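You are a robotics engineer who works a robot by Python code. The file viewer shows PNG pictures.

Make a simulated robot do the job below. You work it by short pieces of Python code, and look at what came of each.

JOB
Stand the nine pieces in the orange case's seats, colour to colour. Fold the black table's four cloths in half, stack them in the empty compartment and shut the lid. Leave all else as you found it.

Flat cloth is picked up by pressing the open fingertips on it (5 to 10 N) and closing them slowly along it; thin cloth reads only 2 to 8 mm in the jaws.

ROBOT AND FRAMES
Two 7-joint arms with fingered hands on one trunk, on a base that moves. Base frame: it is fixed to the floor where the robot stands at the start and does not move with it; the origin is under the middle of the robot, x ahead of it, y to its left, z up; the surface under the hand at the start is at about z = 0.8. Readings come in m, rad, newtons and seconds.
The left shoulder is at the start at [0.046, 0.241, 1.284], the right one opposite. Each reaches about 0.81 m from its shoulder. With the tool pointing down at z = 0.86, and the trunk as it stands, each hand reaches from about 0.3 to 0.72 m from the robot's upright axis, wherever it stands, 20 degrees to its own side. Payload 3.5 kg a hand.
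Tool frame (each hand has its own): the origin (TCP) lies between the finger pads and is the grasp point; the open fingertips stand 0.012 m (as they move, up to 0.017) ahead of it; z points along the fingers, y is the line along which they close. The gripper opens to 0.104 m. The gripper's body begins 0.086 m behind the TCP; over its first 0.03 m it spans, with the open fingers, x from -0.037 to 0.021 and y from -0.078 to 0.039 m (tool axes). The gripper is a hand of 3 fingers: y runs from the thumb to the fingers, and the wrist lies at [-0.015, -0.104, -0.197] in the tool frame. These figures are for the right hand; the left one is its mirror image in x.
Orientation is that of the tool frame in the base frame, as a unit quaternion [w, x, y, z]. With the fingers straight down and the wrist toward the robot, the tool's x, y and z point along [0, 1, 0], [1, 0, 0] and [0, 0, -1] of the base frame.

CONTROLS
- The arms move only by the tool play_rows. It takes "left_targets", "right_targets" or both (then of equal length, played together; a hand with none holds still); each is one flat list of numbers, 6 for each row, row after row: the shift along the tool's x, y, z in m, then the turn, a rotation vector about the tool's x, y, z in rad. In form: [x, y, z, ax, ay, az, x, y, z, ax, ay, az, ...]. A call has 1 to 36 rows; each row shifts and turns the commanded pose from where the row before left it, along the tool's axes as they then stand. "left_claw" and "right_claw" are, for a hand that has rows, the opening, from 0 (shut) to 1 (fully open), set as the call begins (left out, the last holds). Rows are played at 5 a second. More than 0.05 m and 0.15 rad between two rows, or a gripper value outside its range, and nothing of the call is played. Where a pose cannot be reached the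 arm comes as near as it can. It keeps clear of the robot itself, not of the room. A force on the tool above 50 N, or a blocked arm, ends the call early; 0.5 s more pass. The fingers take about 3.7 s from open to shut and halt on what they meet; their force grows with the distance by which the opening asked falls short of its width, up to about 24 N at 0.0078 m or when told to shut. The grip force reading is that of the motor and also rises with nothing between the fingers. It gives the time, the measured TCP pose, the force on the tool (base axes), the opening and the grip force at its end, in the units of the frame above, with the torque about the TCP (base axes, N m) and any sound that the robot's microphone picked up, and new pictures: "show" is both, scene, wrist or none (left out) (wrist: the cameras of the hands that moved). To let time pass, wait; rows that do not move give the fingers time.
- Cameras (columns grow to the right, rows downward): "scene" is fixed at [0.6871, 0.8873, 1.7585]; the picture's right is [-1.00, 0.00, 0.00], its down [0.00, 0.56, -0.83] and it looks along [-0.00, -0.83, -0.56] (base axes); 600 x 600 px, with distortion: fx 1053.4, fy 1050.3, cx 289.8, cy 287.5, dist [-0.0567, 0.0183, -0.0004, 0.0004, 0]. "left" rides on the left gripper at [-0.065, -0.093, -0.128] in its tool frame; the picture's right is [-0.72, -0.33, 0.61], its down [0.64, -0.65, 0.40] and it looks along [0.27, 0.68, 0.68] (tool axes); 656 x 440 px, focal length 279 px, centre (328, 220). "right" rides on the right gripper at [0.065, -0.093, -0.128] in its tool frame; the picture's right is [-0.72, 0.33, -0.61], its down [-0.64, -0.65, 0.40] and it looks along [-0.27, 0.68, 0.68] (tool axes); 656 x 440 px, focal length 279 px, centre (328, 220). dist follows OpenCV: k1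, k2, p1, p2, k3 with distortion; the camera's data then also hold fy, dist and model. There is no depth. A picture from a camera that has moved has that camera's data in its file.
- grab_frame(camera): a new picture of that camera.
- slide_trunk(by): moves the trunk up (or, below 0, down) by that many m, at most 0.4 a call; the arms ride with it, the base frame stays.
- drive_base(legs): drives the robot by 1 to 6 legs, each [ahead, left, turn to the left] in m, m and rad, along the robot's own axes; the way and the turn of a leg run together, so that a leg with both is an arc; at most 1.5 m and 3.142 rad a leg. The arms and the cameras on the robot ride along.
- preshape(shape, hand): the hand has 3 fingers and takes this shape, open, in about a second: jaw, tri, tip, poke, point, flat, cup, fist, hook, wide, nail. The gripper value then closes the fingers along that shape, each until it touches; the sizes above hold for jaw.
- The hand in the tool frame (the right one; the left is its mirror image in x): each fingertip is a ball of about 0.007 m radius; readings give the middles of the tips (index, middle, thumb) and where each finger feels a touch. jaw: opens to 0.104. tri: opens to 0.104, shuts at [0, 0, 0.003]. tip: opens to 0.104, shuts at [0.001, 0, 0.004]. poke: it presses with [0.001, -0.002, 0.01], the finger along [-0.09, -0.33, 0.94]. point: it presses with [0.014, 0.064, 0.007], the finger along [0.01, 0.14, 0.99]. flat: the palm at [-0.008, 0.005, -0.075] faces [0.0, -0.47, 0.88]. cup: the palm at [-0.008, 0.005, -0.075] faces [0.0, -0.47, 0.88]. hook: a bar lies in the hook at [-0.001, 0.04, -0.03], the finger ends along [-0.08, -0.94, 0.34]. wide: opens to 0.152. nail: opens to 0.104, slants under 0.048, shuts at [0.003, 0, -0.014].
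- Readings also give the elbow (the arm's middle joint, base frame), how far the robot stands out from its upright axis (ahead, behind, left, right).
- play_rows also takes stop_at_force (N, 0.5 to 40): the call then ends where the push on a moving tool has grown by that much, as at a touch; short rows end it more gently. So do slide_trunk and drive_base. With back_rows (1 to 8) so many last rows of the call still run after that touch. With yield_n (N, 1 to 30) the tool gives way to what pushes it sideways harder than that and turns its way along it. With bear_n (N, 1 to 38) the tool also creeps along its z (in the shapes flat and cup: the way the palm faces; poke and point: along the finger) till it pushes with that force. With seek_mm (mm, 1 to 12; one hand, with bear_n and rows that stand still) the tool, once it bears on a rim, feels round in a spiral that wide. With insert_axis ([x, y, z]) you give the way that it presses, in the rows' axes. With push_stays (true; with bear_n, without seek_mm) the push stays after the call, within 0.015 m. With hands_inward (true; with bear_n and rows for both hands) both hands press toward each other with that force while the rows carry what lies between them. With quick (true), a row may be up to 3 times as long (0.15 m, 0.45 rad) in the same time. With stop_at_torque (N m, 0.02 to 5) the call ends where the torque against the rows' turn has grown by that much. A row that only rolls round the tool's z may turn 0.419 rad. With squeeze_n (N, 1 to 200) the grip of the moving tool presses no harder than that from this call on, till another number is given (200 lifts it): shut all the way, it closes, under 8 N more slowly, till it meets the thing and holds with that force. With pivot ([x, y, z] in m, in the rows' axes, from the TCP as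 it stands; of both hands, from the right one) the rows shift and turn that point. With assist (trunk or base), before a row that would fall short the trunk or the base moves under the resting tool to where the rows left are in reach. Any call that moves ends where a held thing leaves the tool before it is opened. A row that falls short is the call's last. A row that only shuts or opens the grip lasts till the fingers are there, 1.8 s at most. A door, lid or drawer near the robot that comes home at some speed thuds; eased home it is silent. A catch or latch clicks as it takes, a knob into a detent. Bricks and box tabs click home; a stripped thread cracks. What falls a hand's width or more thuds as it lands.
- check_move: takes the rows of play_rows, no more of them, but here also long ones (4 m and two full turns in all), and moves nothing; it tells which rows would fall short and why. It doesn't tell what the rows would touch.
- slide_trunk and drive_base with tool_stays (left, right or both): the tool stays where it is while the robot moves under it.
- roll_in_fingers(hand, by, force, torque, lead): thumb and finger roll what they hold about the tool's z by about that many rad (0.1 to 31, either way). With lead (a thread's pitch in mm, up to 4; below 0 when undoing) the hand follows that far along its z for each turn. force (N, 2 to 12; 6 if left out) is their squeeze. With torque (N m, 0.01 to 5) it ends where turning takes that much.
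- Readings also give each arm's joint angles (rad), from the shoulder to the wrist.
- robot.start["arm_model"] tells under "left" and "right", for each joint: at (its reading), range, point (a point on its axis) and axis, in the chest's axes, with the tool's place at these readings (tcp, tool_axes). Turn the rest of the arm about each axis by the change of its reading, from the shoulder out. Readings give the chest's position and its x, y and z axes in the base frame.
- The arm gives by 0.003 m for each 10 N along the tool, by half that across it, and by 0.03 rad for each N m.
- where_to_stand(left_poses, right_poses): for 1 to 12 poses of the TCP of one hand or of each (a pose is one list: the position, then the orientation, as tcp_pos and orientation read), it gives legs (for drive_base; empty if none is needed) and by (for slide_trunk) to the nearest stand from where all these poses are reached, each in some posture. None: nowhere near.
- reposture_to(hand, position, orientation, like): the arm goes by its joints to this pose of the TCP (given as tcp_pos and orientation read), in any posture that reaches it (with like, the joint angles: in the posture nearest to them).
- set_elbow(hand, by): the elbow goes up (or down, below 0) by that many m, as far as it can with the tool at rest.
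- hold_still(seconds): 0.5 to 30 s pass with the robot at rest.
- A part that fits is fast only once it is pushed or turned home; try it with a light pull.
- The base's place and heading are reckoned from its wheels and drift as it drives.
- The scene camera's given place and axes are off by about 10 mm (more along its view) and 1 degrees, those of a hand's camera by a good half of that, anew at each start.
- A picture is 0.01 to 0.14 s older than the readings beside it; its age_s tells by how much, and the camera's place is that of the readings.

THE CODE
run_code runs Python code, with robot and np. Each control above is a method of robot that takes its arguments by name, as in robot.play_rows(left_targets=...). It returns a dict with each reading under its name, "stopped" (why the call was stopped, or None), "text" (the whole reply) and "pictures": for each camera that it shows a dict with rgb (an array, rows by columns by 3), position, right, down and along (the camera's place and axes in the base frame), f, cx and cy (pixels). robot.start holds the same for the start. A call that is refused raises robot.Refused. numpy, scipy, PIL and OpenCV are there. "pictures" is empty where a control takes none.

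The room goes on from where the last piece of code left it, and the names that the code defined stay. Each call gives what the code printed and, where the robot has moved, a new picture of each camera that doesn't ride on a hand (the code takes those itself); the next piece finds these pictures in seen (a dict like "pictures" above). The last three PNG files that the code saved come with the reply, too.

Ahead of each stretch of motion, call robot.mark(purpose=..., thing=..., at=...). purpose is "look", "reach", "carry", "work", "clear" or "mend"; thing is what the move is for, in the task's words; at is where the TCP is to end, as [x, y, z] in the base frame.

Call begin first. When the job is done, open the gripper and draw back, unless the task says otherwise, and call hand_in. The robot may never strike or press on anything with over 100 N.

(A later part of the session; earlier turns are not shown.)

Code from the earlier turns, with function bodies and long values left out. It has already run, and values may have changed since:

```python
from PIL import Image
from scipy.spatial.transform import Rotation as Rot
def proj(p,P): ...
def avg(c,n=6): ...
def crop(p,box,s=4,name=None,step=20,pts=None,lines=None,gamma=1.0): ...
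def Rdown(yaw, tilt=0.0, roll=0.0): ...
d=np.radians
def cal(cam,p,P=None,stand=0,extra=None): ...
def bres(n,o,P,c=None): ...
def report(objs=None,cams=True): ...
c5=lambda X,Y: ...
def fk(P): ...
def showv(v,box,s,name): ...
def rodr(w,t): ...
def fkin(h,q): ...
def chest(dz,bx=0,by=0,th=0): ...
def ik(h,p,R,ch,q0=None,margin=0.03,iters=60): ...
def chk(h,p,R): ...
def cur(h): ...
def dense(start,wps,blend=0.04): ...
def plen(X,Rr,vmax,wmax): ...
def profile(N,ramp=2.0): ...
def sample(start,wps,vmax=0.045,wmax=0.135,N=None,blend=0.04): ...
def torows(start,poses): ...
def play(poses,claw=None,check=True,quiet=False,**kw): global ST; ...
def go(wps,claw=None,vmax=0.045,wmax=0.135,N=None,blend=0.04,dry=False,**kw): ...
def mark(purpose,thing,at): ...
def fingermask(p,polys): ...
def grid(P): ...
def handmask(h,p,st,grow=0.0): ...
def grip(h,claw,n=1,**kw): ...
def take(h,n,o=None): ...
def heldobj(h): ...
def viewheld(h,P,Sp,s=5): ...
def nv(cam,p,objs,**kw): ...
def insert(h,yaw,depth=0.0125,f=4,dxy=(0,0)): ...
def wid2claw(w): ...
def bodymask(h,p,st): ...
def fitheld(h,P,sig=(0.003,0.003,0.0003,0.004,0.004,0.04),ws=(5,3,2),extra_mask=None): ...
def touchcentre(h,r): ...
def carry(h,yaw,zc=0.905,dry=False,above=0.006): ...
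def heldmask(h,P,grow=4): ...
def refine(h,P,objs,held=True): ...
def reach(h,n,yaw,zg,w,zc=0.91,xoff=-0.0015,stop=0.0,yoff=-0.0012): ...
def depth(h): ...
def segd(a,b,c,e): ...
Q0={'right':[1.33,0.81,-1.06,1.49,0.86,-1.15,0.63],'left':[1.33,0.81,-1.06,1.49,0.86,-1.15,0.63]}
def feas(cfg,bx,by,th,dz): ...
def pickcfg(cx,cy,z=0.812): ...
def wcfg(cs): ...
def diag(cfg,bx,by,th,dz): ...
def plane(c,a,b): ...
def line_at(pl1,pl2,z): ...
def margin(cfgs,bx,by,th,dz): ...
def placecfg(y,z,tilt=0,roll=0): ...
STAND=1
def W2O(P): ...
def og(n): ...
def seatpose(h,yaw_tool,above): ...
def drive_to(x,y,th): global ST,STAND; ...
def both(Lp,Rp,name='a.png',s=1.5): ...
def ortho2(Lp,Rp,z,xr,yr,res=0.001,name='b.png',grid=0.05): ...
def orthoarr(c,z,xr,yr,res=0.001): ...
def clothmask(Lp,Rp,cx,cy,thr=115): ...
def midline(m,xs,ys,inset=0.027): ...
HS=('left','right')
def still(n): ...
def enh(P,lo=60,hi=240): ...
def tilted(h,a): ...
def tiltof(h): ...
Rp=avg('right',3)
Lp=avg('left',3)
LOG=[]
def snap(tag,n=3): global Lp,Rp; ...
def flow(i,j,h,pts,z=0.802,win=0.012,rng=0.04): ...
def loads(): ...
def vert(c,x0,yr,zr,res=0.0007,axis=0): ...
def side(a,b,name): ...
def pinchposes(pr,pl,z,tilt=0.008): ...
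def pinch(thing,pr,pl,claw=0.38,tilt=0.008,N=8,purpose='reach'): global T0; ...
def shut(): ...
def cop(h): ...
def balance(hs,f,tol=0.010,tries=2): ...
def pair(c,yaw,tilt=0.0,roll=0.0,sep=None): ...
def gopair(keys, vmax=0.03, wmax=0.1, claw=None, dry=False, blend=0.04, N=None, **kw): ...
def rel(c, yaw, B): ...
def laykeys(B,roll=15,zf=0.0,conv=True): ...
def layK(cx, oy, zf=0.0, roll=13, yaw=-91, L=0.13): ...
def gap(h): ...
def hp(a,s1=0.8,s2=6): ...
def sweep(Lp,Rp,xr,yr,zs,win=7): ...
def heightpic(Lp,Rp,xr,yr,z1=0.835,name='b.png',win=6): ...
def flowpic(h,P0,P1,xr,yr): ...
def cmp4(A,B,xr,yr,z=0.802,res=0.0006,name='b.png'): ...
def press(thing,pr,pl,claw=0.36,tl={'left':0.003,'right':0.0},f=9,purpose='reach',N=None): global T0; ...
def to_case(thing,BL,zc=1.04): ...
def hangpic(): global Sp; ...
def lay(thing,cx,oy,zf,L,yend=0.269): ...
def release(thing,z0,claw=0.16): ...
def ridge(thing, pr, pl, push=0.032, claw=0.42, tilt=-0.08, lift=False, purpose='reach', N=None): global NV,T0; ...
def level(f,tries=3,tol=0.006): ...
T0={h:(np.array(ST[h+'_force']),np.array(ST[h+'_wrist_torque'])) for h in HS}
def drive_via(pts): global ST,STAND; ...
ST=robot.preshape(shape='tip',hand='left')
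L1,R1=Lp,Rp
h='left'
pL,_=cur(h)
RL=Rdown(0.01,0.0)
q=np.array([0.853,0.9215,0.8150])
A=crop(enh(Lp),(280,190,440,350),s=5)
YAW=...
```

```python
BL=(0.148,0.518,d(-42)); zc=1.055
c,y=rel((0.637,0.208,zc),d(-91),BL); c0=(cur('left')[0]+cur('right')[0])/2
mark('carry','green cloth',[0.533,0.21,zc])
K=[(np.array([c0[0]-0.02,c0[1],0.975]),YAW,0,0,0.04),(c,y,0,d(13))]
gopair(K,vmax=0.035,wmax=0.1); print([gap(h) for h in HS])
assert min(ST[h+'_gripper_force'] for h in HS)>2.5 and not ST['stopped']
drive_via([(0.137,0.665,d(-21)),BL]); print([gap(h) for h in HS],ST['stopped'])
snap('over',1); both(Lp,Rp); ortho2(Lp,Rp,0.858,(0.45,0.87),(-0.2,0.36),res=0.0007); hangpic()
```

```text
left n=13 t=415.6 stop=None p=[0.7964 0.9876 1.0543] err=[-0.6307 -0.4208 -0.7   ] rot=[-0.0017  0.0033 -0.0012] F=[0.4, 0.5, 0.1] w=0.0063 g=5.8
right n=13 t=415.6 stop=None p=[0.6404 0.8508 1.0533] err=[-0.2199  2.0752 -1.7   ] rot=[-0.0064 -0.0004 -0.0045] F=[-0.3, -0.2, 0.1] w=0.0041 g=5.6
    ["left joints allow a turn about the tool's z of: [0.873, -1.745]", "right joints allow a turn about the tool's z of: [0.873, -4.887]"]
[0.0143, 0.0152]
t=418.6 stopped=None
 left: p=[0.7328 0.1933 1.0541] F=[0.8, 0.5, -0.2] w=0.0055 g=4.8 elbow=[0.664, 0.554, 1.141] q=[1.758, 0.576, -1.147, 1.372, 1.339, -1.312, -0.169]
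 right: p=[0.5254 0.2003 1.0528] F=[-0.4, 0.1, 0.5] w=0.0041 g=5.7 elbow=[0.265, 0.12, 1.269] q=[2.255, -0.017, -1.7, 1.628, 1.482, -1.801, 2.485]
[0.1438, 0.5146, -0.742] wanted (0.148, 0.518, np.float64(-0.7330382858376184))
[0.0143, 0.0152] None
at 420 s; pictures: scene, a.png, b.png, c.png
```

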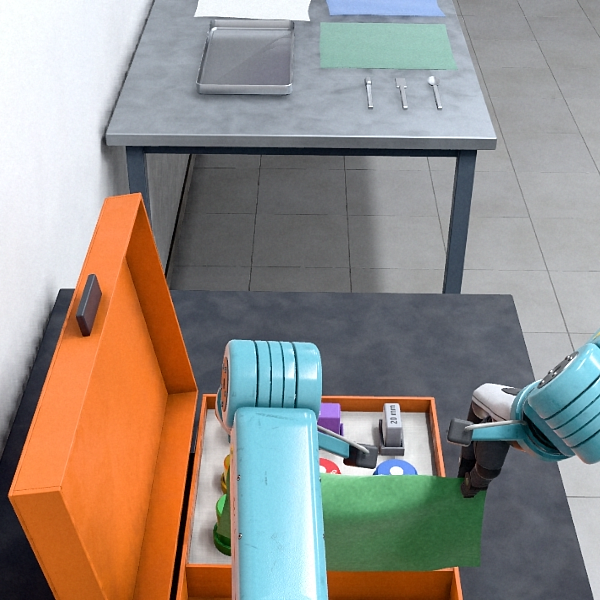

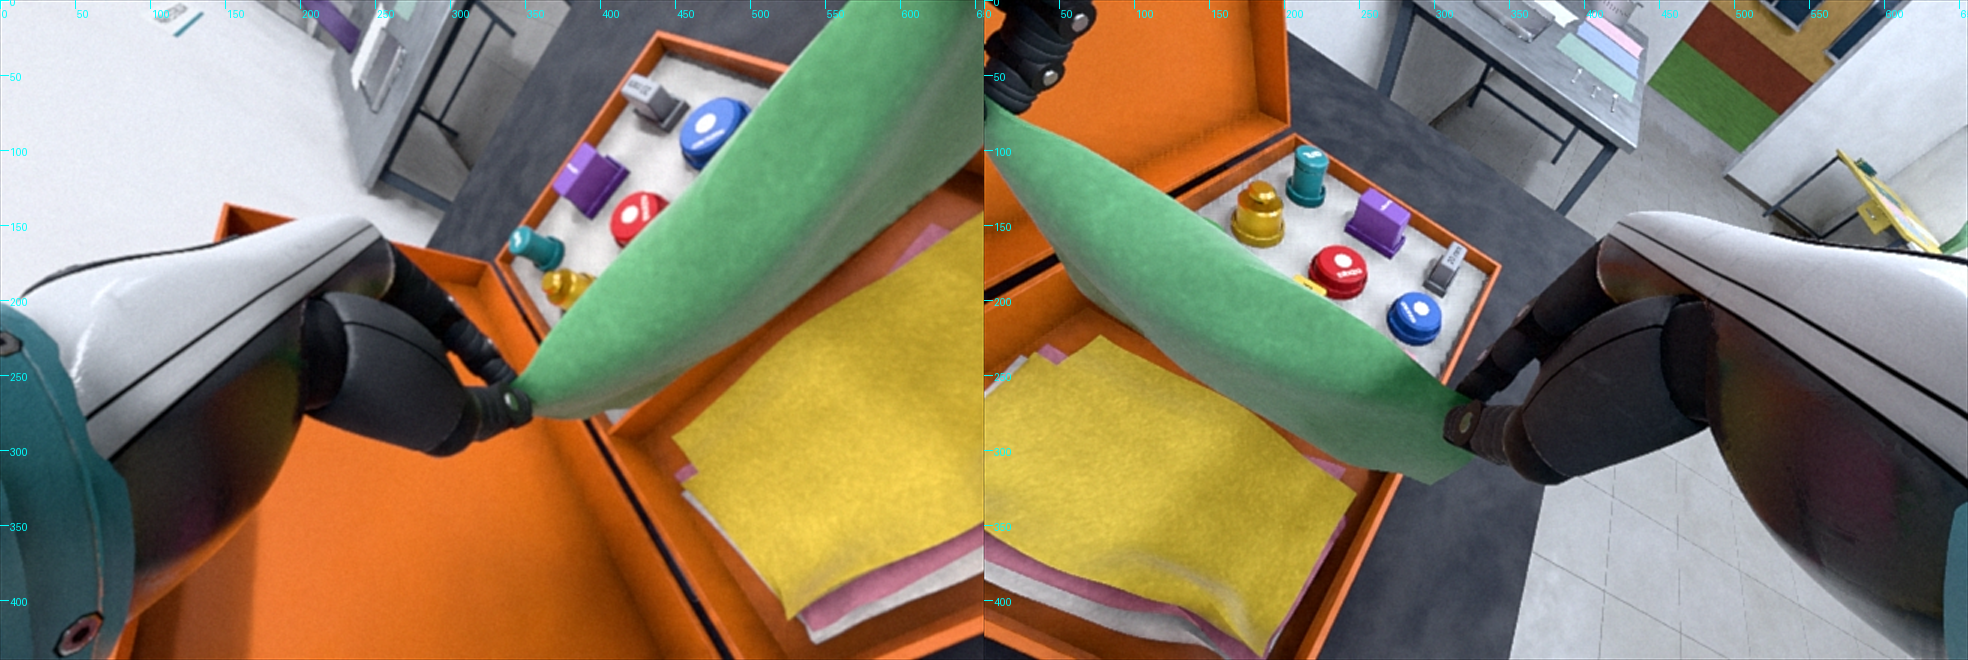

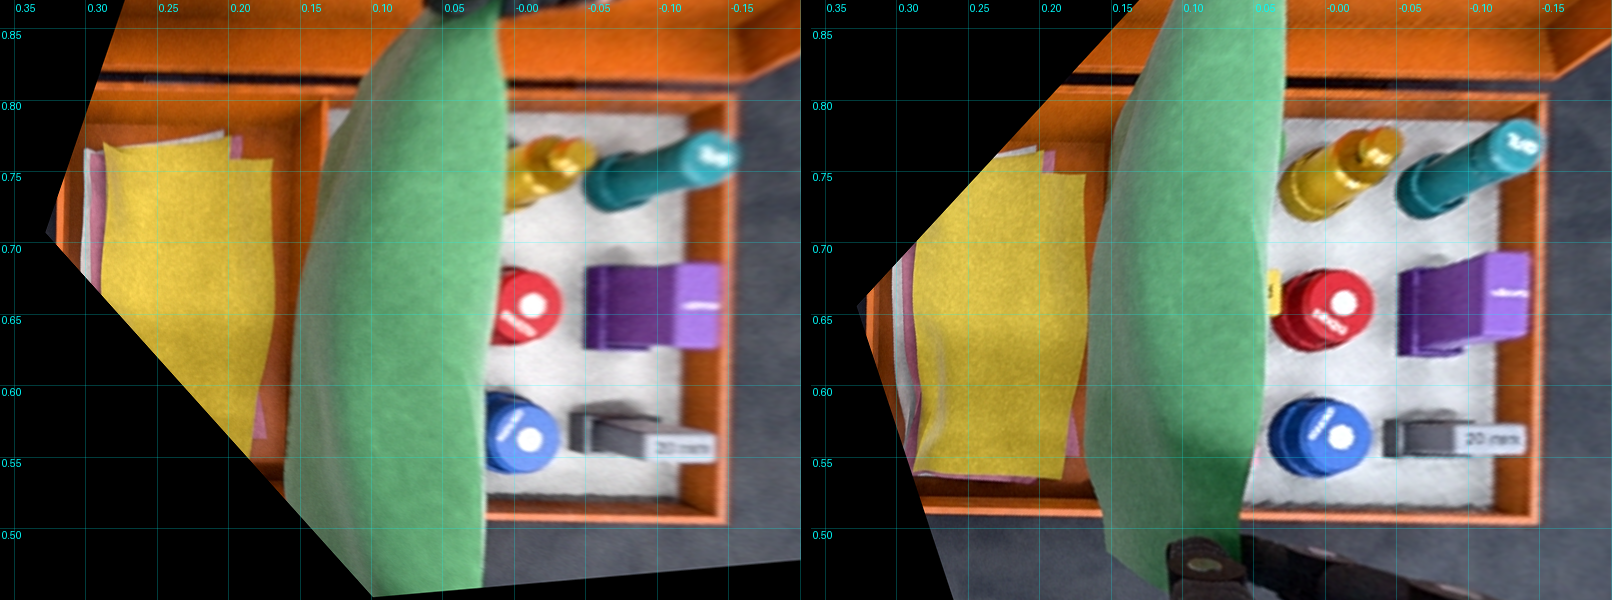

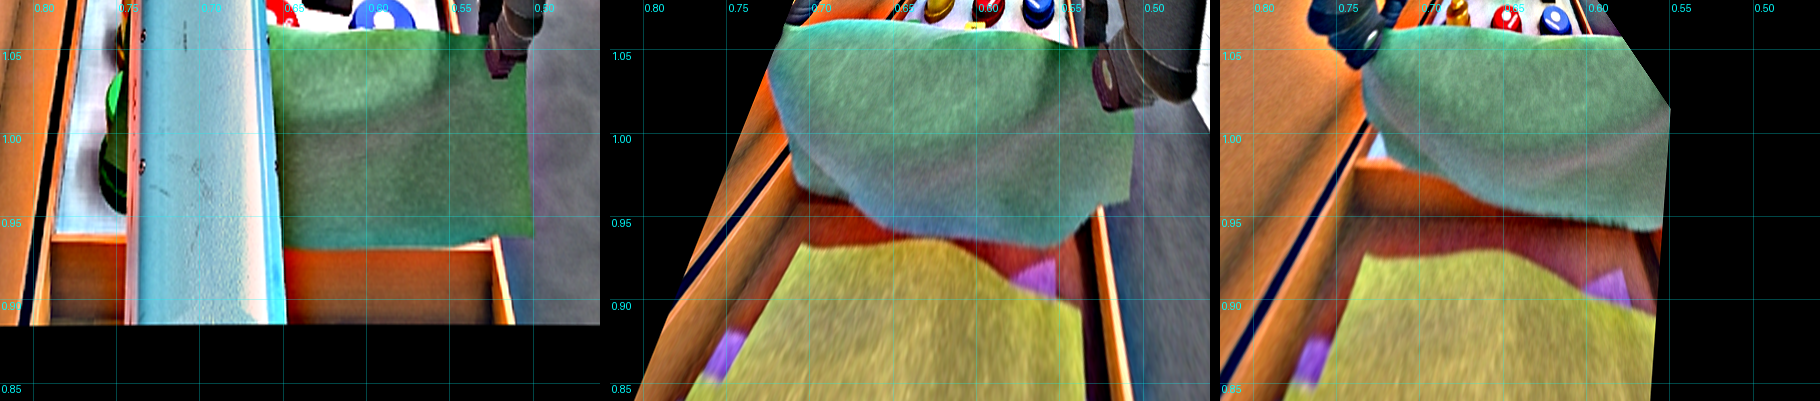

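```python
lay('green cloth',0.657,0.010,0.013,0.135,yend=0.266)
```

```text
14 every row is in reach

left n=14 t=424.5 stop=None p=[0.7611 0.2744 0.8395] err=[-0.6071  0.2277  0.5   ] rot=[ 0.0002 -0.0009 -0.001 ] F=[0.6, -0.3, -0.4] w=0.0055 g=5.3
right n=14 t=424.5 stop=None p=[0.5528 0.2786 0.8388] err=[ 0.5071  0.7723 -0.2   ] rot=[-0.0037 -0.0009 -0.0015] F=[-0.8, 0.0, 0.4] w=0.0041 g=5.6
    ["left joints allow a turn about the tool's z of: [1.047, -1.047]", "right joints allow a turn about the tool's z of: [0.873, -6.283]"]
[0.0139, 0.0152]
at 425 s; pictures: scene, a.png, b.png
```

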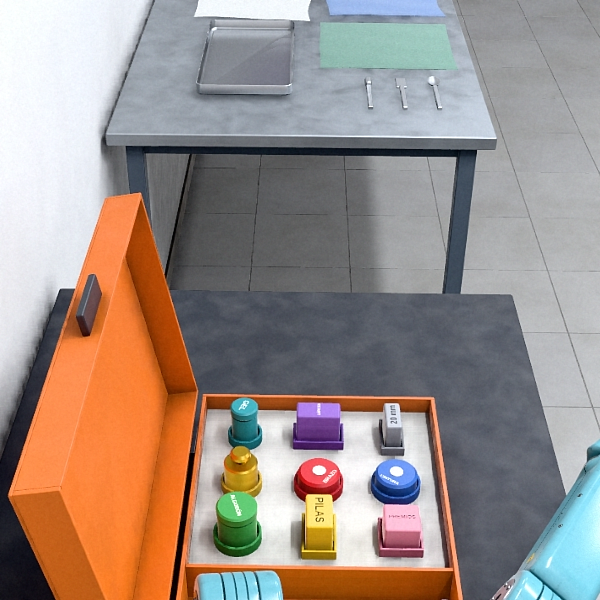

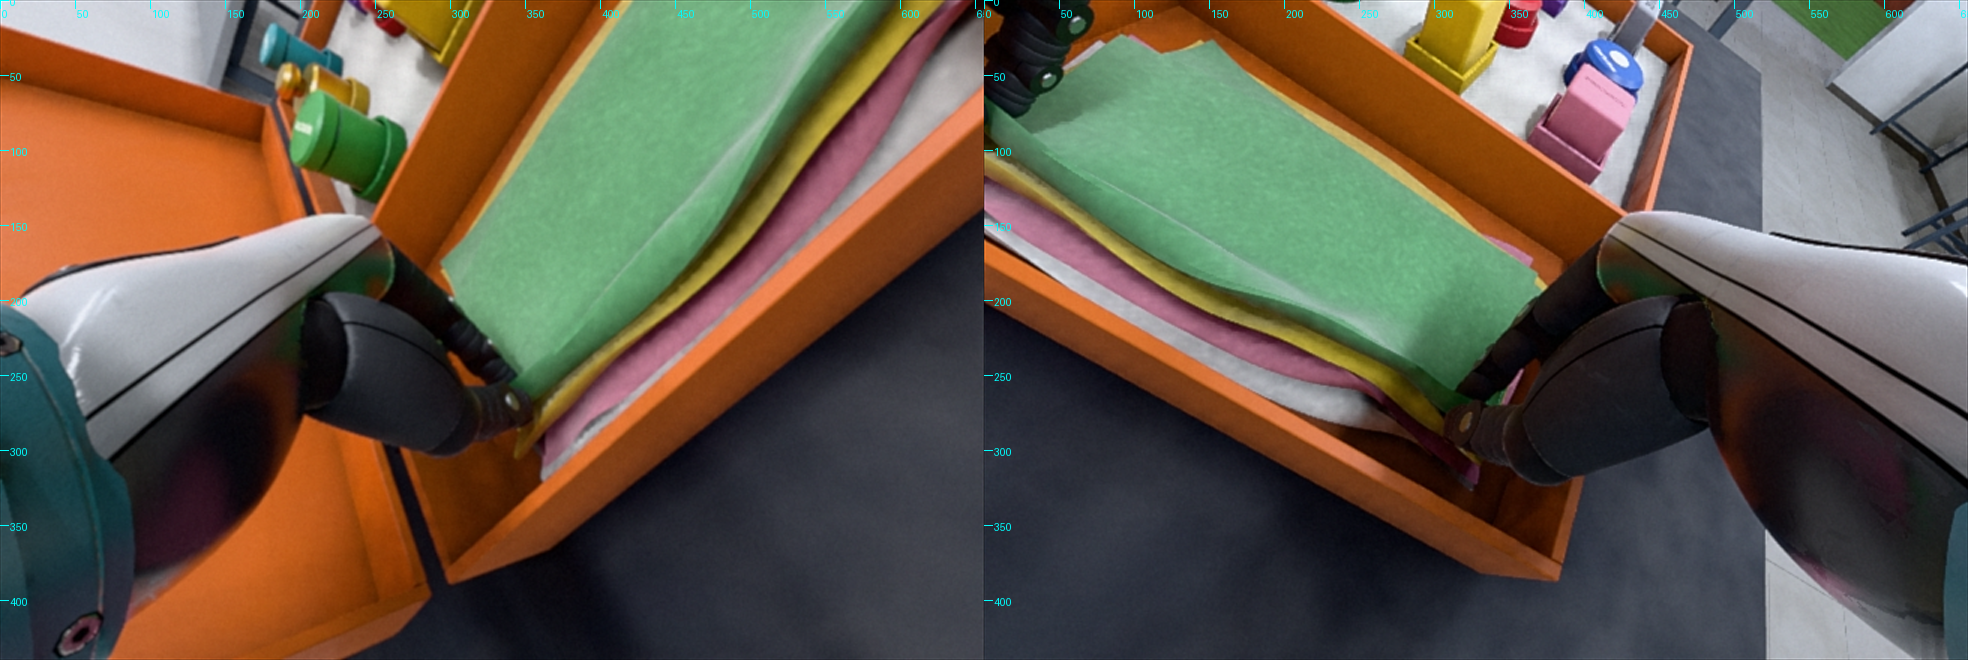

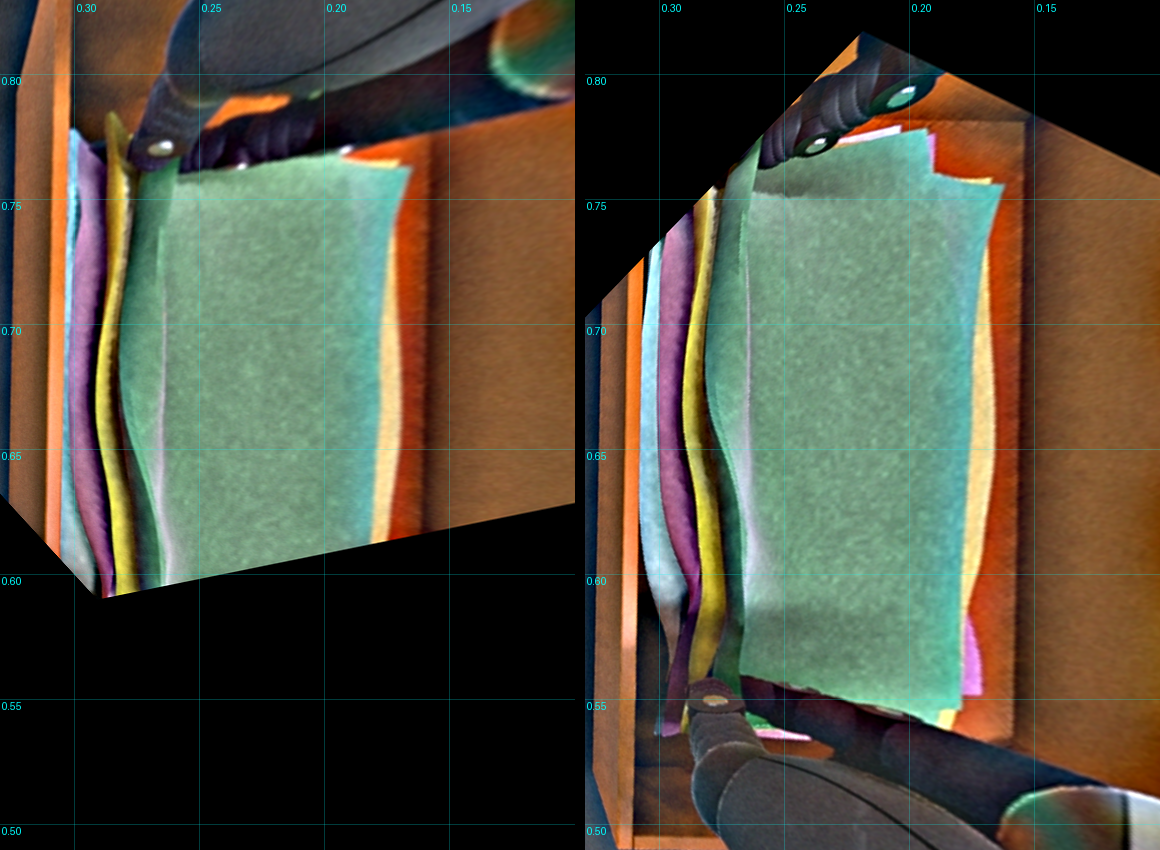

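```python
K=[(np.array([0.657,0.283,0.838]),d(-91),d(-15),d(13))]
gopair(K,dry=True,N=2)
gopair(K,N=2)
release('green cloth',0.82,claw=0.14)
```

```text
3 every row is in reach

left n=3 t=425.5 stop=None p=[0.762  0.2813 0.8377] err=[ 0.2929  0.1277 -0.3   ] rot=[-0.0017  0.0024  0.0029] F=[0.8, 0.2, -0.8] w=0.0055 g=5.3
right n=3 t=425.5 stop=None p=[0.5519 0.2844 0.8381] err=[-0.3929 -0.4277  0.1   ] rot=[ 0.0009 -0.0008 -0.0033] F=[-0.4, -0.3, -0.1] w=0.0041 g=5.3
    ["left joints allow a turn about the tool's z of: [1.047, -1.222]", "right joints allow a turn about the tool's z of: [0.873, -6.283]"]
left n=7 t=428.8 stop=None p=[0.7439 0.2738 0.975 ] err=[-0.4246 -0.3272  0.    ] rot=[ 0.0064 -0.0036  0.0017] F=[0.6, 0.1, 0.0] w=0.0155 g=0.1
right n=7 t=428.8 stop=None p=[0.5356 0.256  0.9743] err=[-0.0754  0.1272 -0.7   ] rot=[ 0.0003 -0.0039  0.0031] F=[-0.2, -0.1, -0.2] w=0.0149 g=0.1
    ["left joints allow a turn about the tool's z of: [1.571, -3.142]", "right joints allow a turn about the tool's z of: [0.873, -4.887]"]
at 429 s; pictures: scene, a.png, b.png
```

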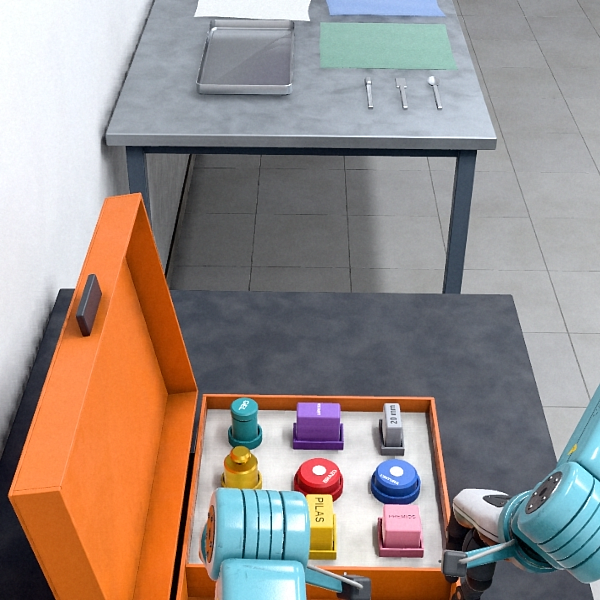

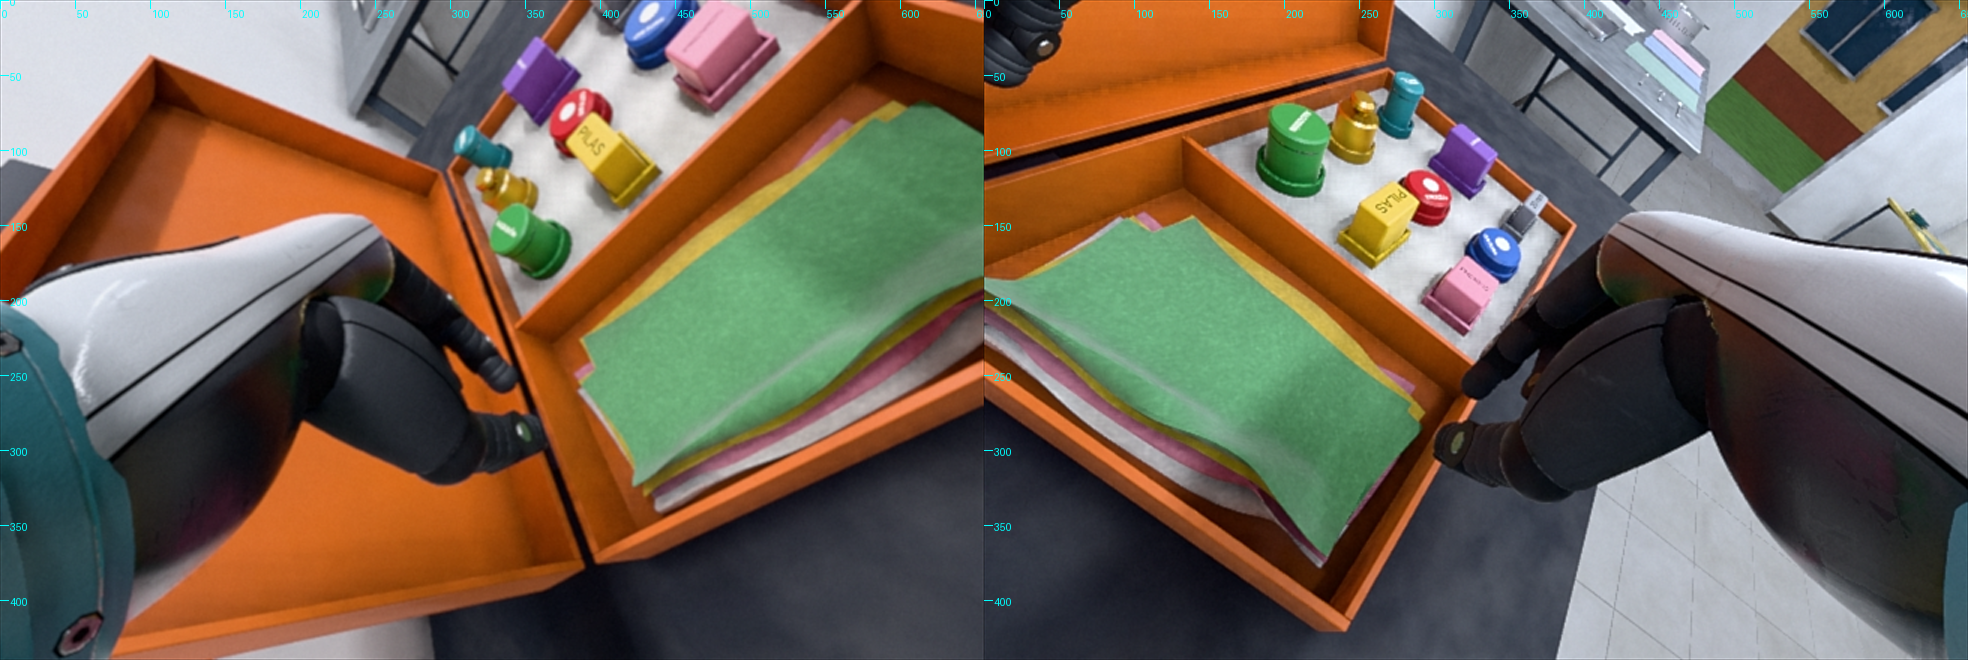

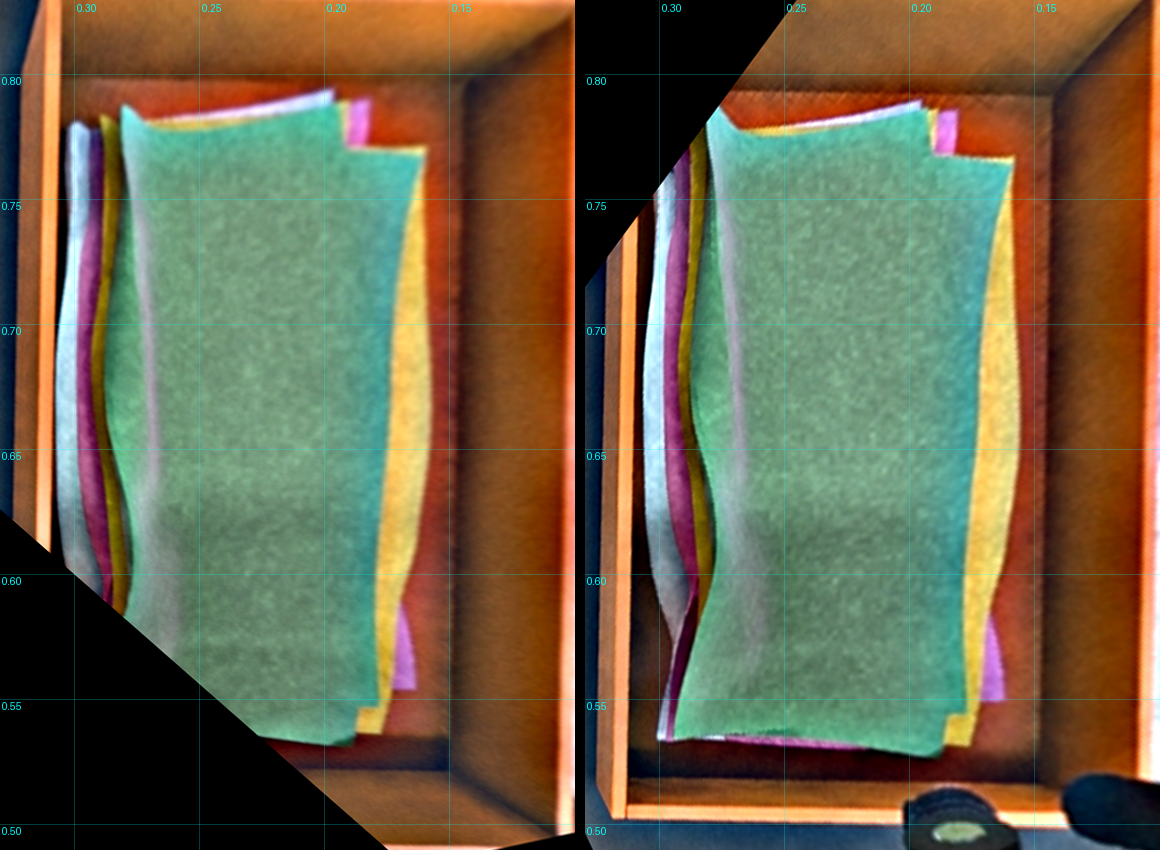

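```python
print(ST['text'])
S=avg('scene',6); Image.fromarray(S['rgb']).resize((1200,1200),Image.LANCZOS).save('s.png')
snap('prelid',3)
side(Image.fromarray(Lp['rgb']),Image.fromarray(Rp['rgb']),'h.png')
print(STAND, Q0)
```

```text
t: 428.8
left_tcp_pos: [0.7439, 0.2738, 0.975]
left_orientation: [-0.007, 0.995, 0.044, 0.089]
left_force: [0.6, 0.1, 0.0]
left_wrist_torque: [-0.01, 0.1, -0.08]
left_grip_width: 0.0155
left_gripper_force: 0.1
left_shape: tip
left_fingertips: [[-0.0003, 0.0138, 0.0035], [0.0086, -0.0035, -0.0466], [-0.0002, -0.0151, 0.0029]]
left_joint angles: [1.553, 0.862, -1.134, 1.682, 1.286, -1.216, -0.019]
left_elbow: [0.672, 0.641, 1.097]
right_tcp_pos: [0.5356, 0.256, 0.9743]
right_orientation: [-0.004, 0.995, 0.045, 0.089]
right_force: [-0.2, -0.1, -0.2]
right_wrist_torque: [0.0, -0.02, 0.01]
right_grip_width: 0.0149
right_gripper_force: 0.1
right_shape: tip
right_fingertips: [[0.0007, 0.0141, 0.004], [-0.0087, -0.0039, -0.0466], [-0.0001, -0.0144, 0.0035]]
right_joint angles: [1.963, -0.148, -1.627, 1.628, 1.239, -1.895, 2.494]
right_elbow: [0.307, 0.134, 1.187]
left joints allow a turn about the tool's z of: [1.571, -3.142]
right joints allow a turn about the tool's z of: [0.873, -4.887]
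trunk travel left (down, up): [-0.228, 0.526]
robot x, y, heading: [0.1438, 0.5142, -0.742]
stands out: [0.65, 0.24, 0.53, 0.3]
chest position: [0.1935, 0.4661, 1.1341]
chest axes: [[0.7221, -0.6645, -0.1922], [0.6772, 0.7358, 0.0], [0.1414, -0.1302, 0.9814]]
11 {'right': [1.33, 0.81, -1.06, 1.49, 0.86, -1.15, 0.63], 'left': [1.33, 0.81, -1.06, 1.49, 0.86, -1.15, 0.63]}
at 429 s; pictures: s.png, h.png
```

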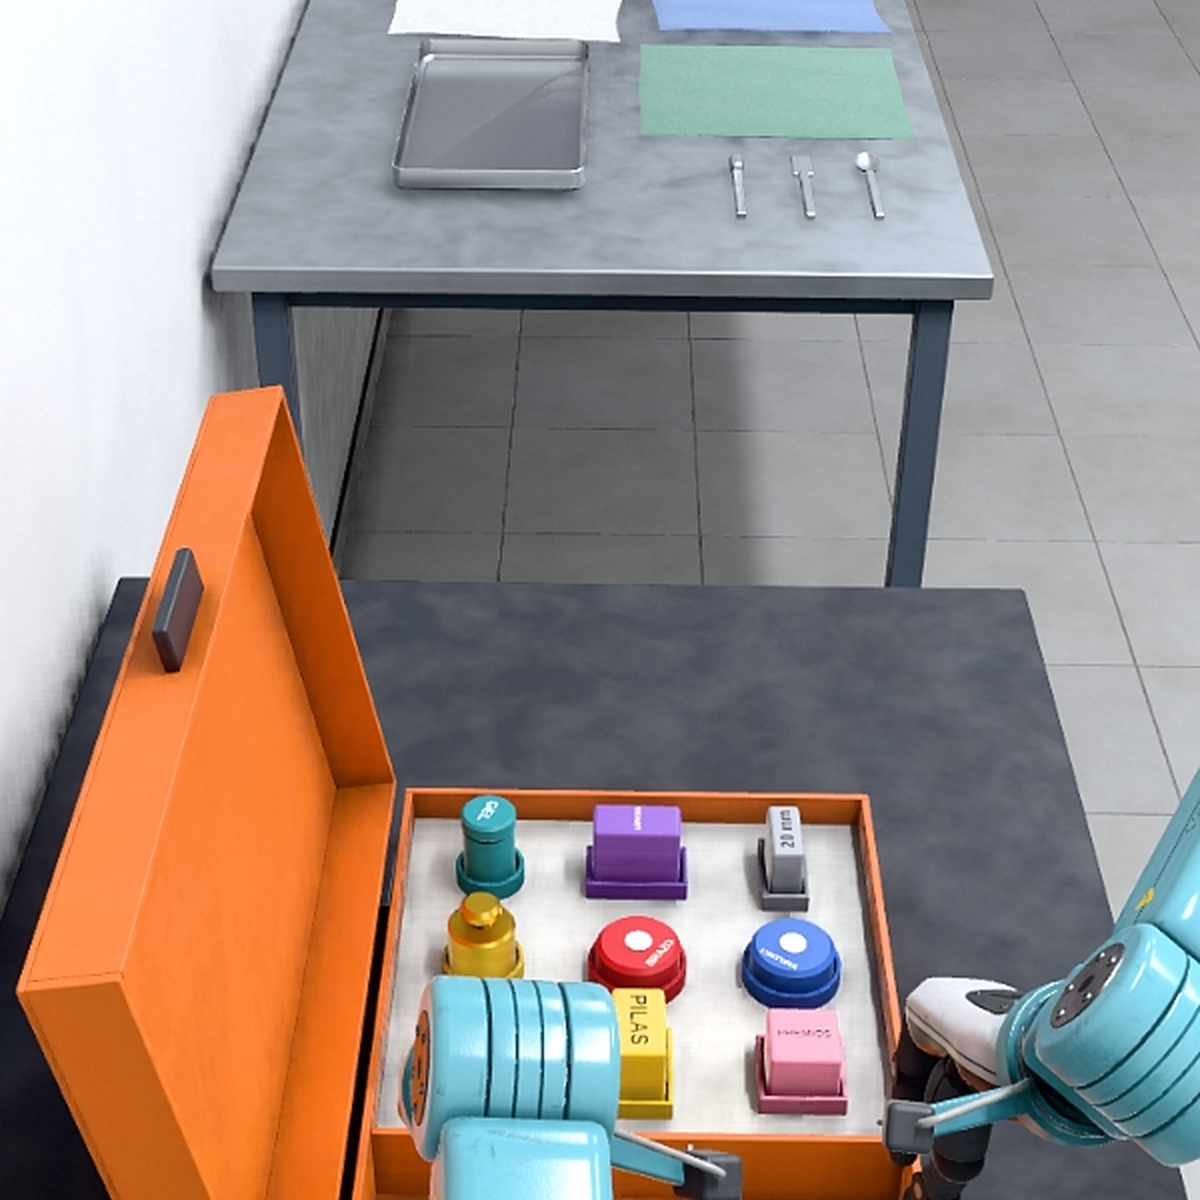

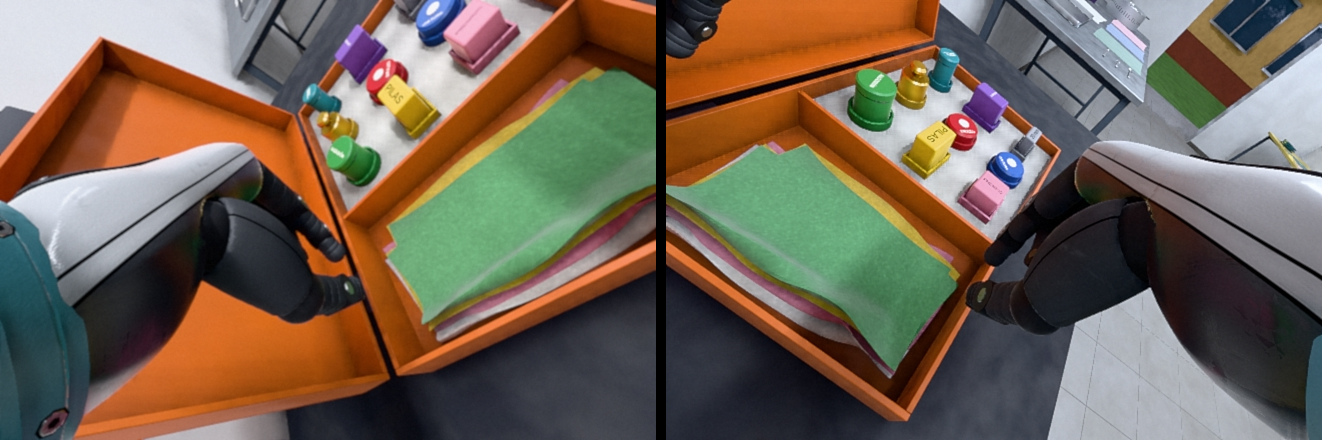

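```python
Sc=cal('scene',S)
crop(S,(55,255,125,350),s=10,name='a.png',step=10)
crop(S,(150,365,230,470),s=9,name='b.png',step=10)
tabc=np.array([0.89,0.07,1.175])
print(len(LOG), type(LOG[0]), [len(l) for l in LOG][:5])
for i,l in enumerate(LOG):
    for nm,p in zip(('L','R'),l[1:3]):
        if isinstance(p,dict) and 'rgb' in p:
            uv=proj(p,tabc)[0]
            if 0<uv[0]<656 and 0<uv[1]<440: print(i,l[0],nm,uv.round(),np.round(p['position'],3), l[3]['robot x, y, heading'] if len(l)>3 else None)
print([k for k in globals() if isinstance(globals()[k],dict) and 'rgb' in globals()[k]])
```

```text
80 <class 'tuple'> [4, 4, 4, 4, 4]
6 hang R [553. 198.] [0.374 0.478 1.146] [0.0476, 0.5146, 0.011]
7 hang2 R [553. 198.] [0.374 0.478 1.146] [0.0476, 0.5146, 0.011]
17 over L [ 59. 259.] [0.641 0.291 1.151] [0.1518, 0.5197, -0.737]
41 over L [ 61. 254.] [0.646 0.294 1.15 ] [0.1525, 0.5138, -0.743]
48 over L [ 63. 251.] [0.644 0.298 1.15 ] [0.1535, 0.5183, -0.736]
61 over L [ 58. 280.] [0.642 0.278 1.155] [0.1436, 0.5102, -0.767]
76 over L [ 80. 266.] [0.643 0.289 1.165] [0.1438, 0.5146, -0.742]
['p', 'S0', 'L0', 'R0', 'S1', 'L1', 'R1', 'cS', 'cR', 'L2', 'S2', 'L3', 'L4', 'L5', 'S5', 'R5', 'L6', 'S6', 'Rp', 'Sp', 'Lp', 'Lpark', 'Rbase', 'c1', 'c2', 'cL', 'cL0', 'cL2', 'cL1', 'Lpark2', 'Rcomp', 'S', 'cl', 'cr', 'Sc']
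at 429 s; pictures: a.png, b.png
```

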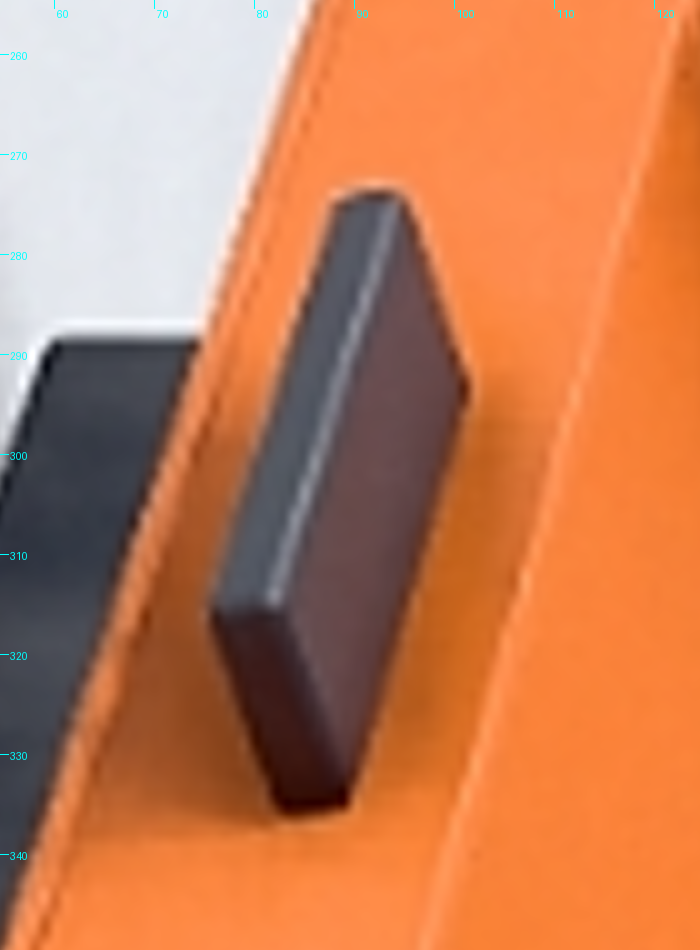

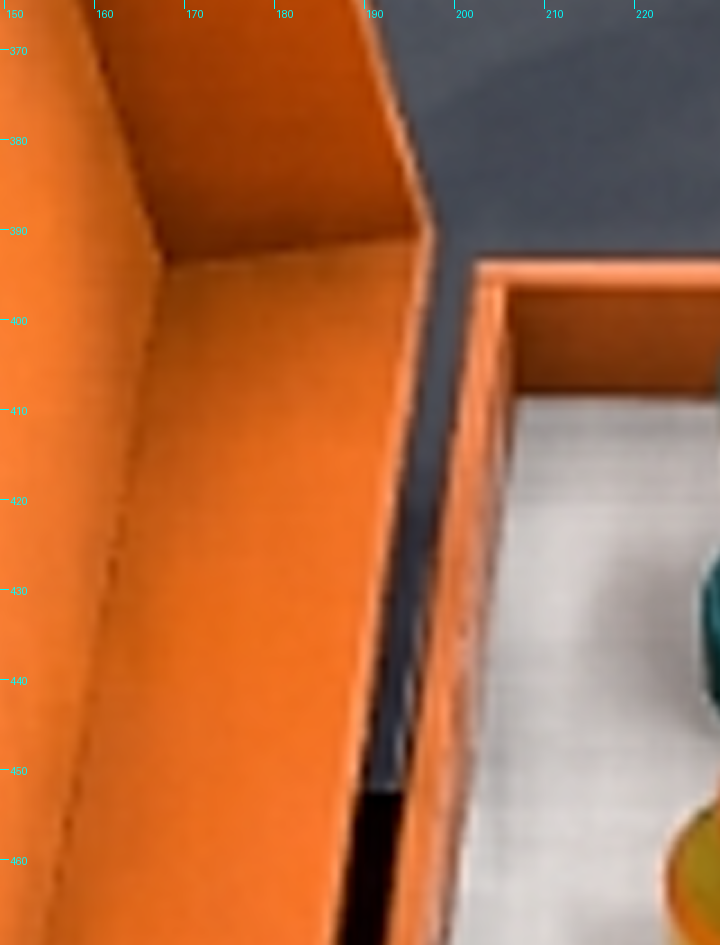

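```python
ims=[crop(S,b,s=8,step=10) for b in [(95,180,155,215),(0,470,75,505),(410,385,450,410)]]
im=Image.new('RGB',(1100,600)); im.paste(ims[0],(0,0)); im.paste(ims[1],(490,0)); im.paste(ims[2],(0,300)); im.save('a.png')
ims=[crop(Lp,b,s=8,step=10) for b in [(85,25,125,60),(280,100,320,135),(370,355,420,390)]]+[crop(Rp,b,s=8,step=10) for b in [(250,25,295,60),(220,395,265,430)]]
im=Image.new('RGB',(1100,600)); 
for k,(x,y) in enumerate([(0,0),(330,0),(660,0),(0,300),(400,300)]): im.paste(ims[k],(x,y))
im.save('b.png')
side(crop(LOG[76][1],(20,200,160,330),s=4,step=20),crop(LOG[6][2],(490,140,630,270),s=4,step=20),'c.png')
```

```text
at 429 s; pictures: a.png, b.png, c.png
```

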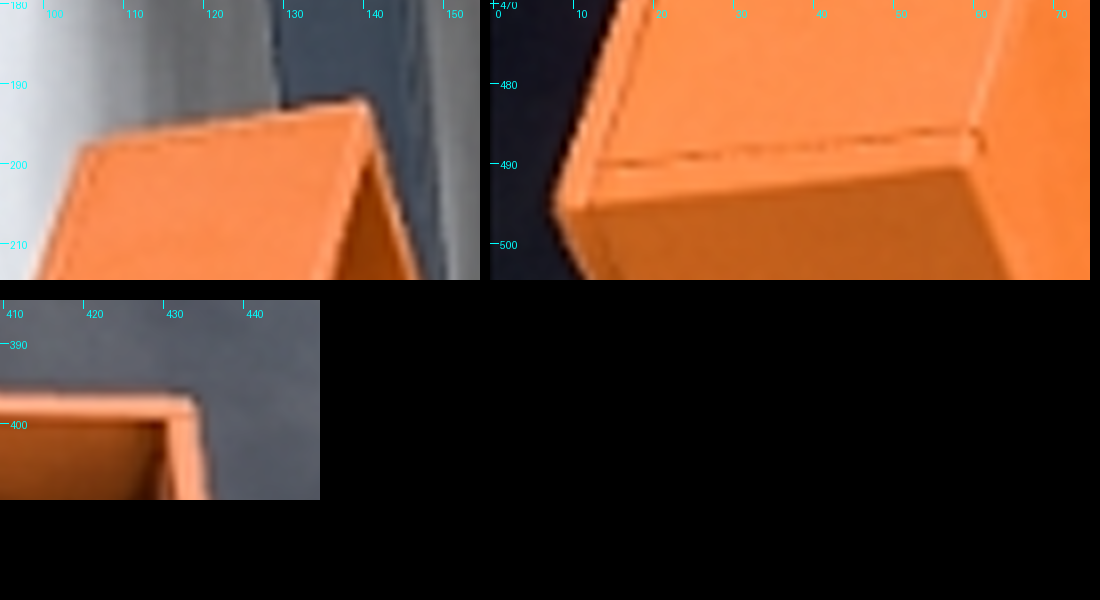

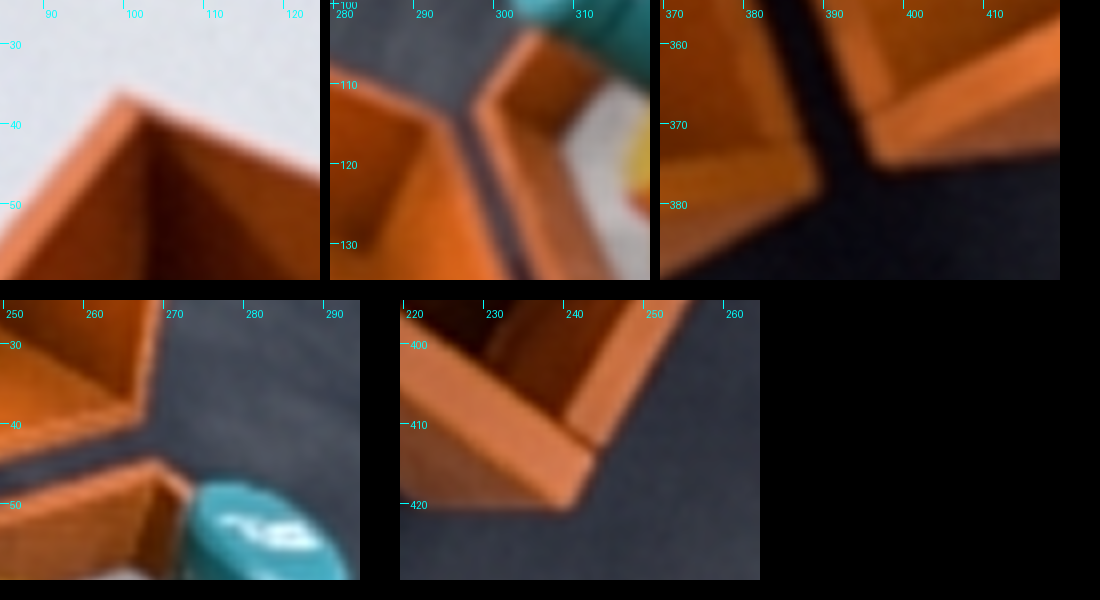

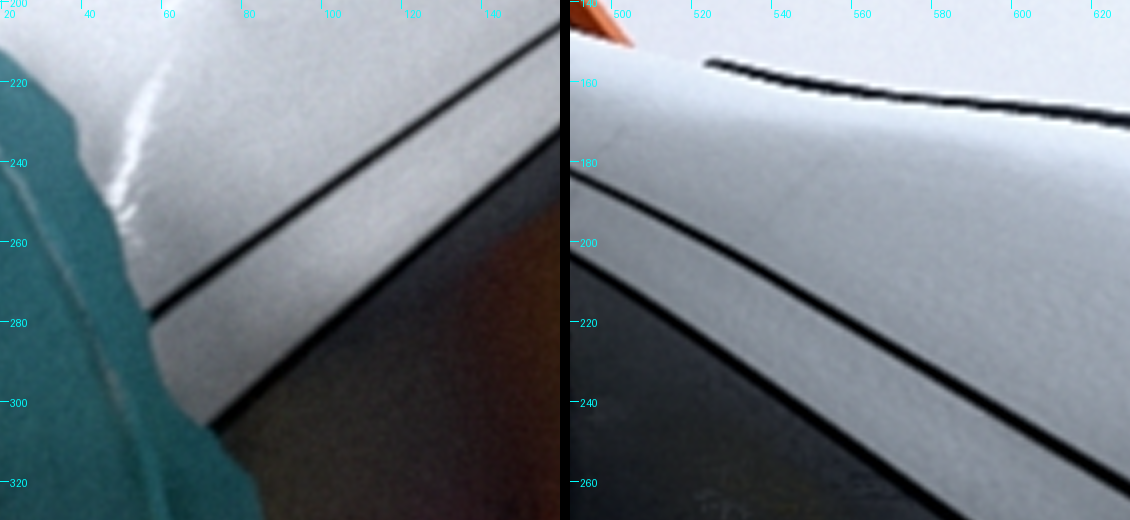

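```python
from scipy.optimize import least_squares
names='cx cy yaw a b zr ox oz th D H T Wt n0 dx dy dt'.split()
x0=dict(cx=0.655,cy=0.074,yaw=-0.017,a=0.151,b=0.235,zr=0.858,ox=0.004,oz=0.0,th=d(101),D=0.045,H=0.025,T=0.006,Wt=0.08,n0=0.02,dx=0.002,dy=0.009,dt=0.0)
def casept(P,u,v,z): # u: toward back (+x), v: left
    return np.array([P['cx'],P['cy'],0])+Rot.from_euler('z',P['yaw']).apply([u,v,z])
def lidpt(P,r,v,n,th=None): # r from the back wall to the front, n above the rim (shut)
    th=P['th'] if th is None else th
    q=np.array([-r-P['ox'],0,n-P['oz']]); q=Rot.from_euler('y',th).apply(q)
    return casept(P,P['a']+P['ox']+q[0],v,P['zr']+P['oz']+q[2])
cLn=cal('left',Lp); cRn=cal('right',Rp)
def toodom(P,X):
    c=np.array([0.65,0.1,0]); return Rot.from_euler('z',P['dt']).apply(X-c)+c+[P['dx'],P['dy'],0]
def model(P):
    a,b,zr,D=P['a'],P['b'],P['zr'],P['D']; L=2*a; H,T,W,n0=P['H'],P['T'],P['Wt']/2,P['n0']
    o=[('S',lidpt(P,L,-b,0),(140.5,191.7)),('S',lidpt(P,L,-b,D),(104.3,197.5)),('S',lidpt(P,L,b,0),(59.3,490.2)),('S',lidpt(P,L,b,D),(7,495.8)),
       ('S',lidpt(P,0,-b,0),(197.8,390)),('S',casept(P,a,-b,zr),(202.4,393.2)),('S',casept(P,-a,-b,zr),(433.8,396.5)),
       ('S',lidpt(P,L+H,W,n0+T/2),(75.3,315.8)),('S',lidpt(P,L+H,W,n0-T/2),(82.5,315.3)),('S',lidpt(P,L,W,n0+T/2),(82.5,336.2)),('S',lidpt(P,L,W,n0-T/2),(89.6,335.4)),
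       ('S',lidpt(P,L+H,-W,n0-T/2),(94.8,273.3)),('S',lidpt(P,L+H,-W,n0+T/2),(88,274.3)),('S',lidpt(P,L,-W,n0-T/2),(101.9,293)),
       ('L',lidpt(P,L,-b,0),(99.6,35.8)),('L',lidpt(P,0,-b,0),(294.3,114.2)),('L',casept(P,a,-b,zr),(304.3,103.2)) ,('L',lidpt(P,0,b,0),(389.8,378.3)),('L',casept(P,a,b,zr),(396.5,375.3)),
       ('R',lidpt(P,0,-b,0),(267.5,39.7)),('R',casept(P,a,-b,zr),(269.3,44.3)),('R',casept(P,-a,b,zr),(240.8,420.8))]
    o[16]=('L',casept(P,a,-b,zr),(297.3,113.0))
    return o
def res(x):
    P=dict(zip(names,x)); r=[]
    for c,X,uv in model(P):
        if c=='S': r+=list(proj(Sc,X)[0]-uv)
        else: r+=list(proj(cLn if c=='L' else cRn,toodom(P,X))[0]-uv)
    r+=[(P['zr']-0.858)/0.003,(P['dx']-0.002)/0.005,(P['dy']-0.009)/0.005,P['dt']/0.01]
    return np.array(r)
s=least_squares(res,[x0[k] for k in names],loss='soft_l1'); LID=dict(zip(names,s.x))
print({k:round(v,4) for k,v in LID.items()}, np.degrees(LID['th'])); print(res(s.x).round(1))
P=LID
print('hinge',casept(P,P['a']+P['ox'],0,P['zr']+P['oz']))
for th in (P['th'],d(90),d(45),0): print(round(np.degrees(th)),lidpt(P,2*P['a'],0,P['n0'],th),lidpt(P,2*P['a']+P['H'],0,P['n0'],th))
```

```text
{'cx': np.float64(0.654), 'cy': np.float64(0.0746), 'yaw': np.float64(-0.017), 'a': np.float64(0.1501), 'b': np.float64(0.2354), 'zr': np.float64(0.8595), 'ox': np.float64(0.0045), 'oz': np.float64(-0.0005), 'th': np.float64(1.7449), 'D': np.float64(0.0427), 'H': np.float64(0.0242), 'T': np.float64(0.0069), 'Wt': np.float64(0.0688), 'n0': np.float64(0.0148), 'dx': np.float64(0.0038), 'dy': np.float64(0.0111), 'dt': np.float64(-0.0009)} 99.97255143867487
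[-0.2 -0.2  0.  -0.7 -0.2  0.1 -0.1  0.1  0.2  0.4  0.2 -0.5 -0.1 -0.8 -0.1  0.1 -0.1 -0.3  0.   0.3  0.1  0.2  0.3  0.1  0.2  0.  -0.1  0.4 -0.9 -0.6 -0.1
  0.2  0.2  0.  -0.1 -0.6  0.6 -0.2 -0.7  0.6 -0.6  0.2 -0.4 -0.1  0.5  0.4  0.4 -0.1]
hinge [0.8086 0.0719 0.859 ]
100 [0.8765 0.0708 1.1565] [0.8807 0.0707 1.1803]
90 [0.824  0.0717 1.1637] [0.824  0.0717 1.1879]
45 [0.604  0.0754 1.0853] [0.5869 0.0757 1.1024]
0 [0.5039 0.0771 0.8743] [0.4798 0.0775 0.8743]
at 429 s; pictures: none, as the robot has not moved
```

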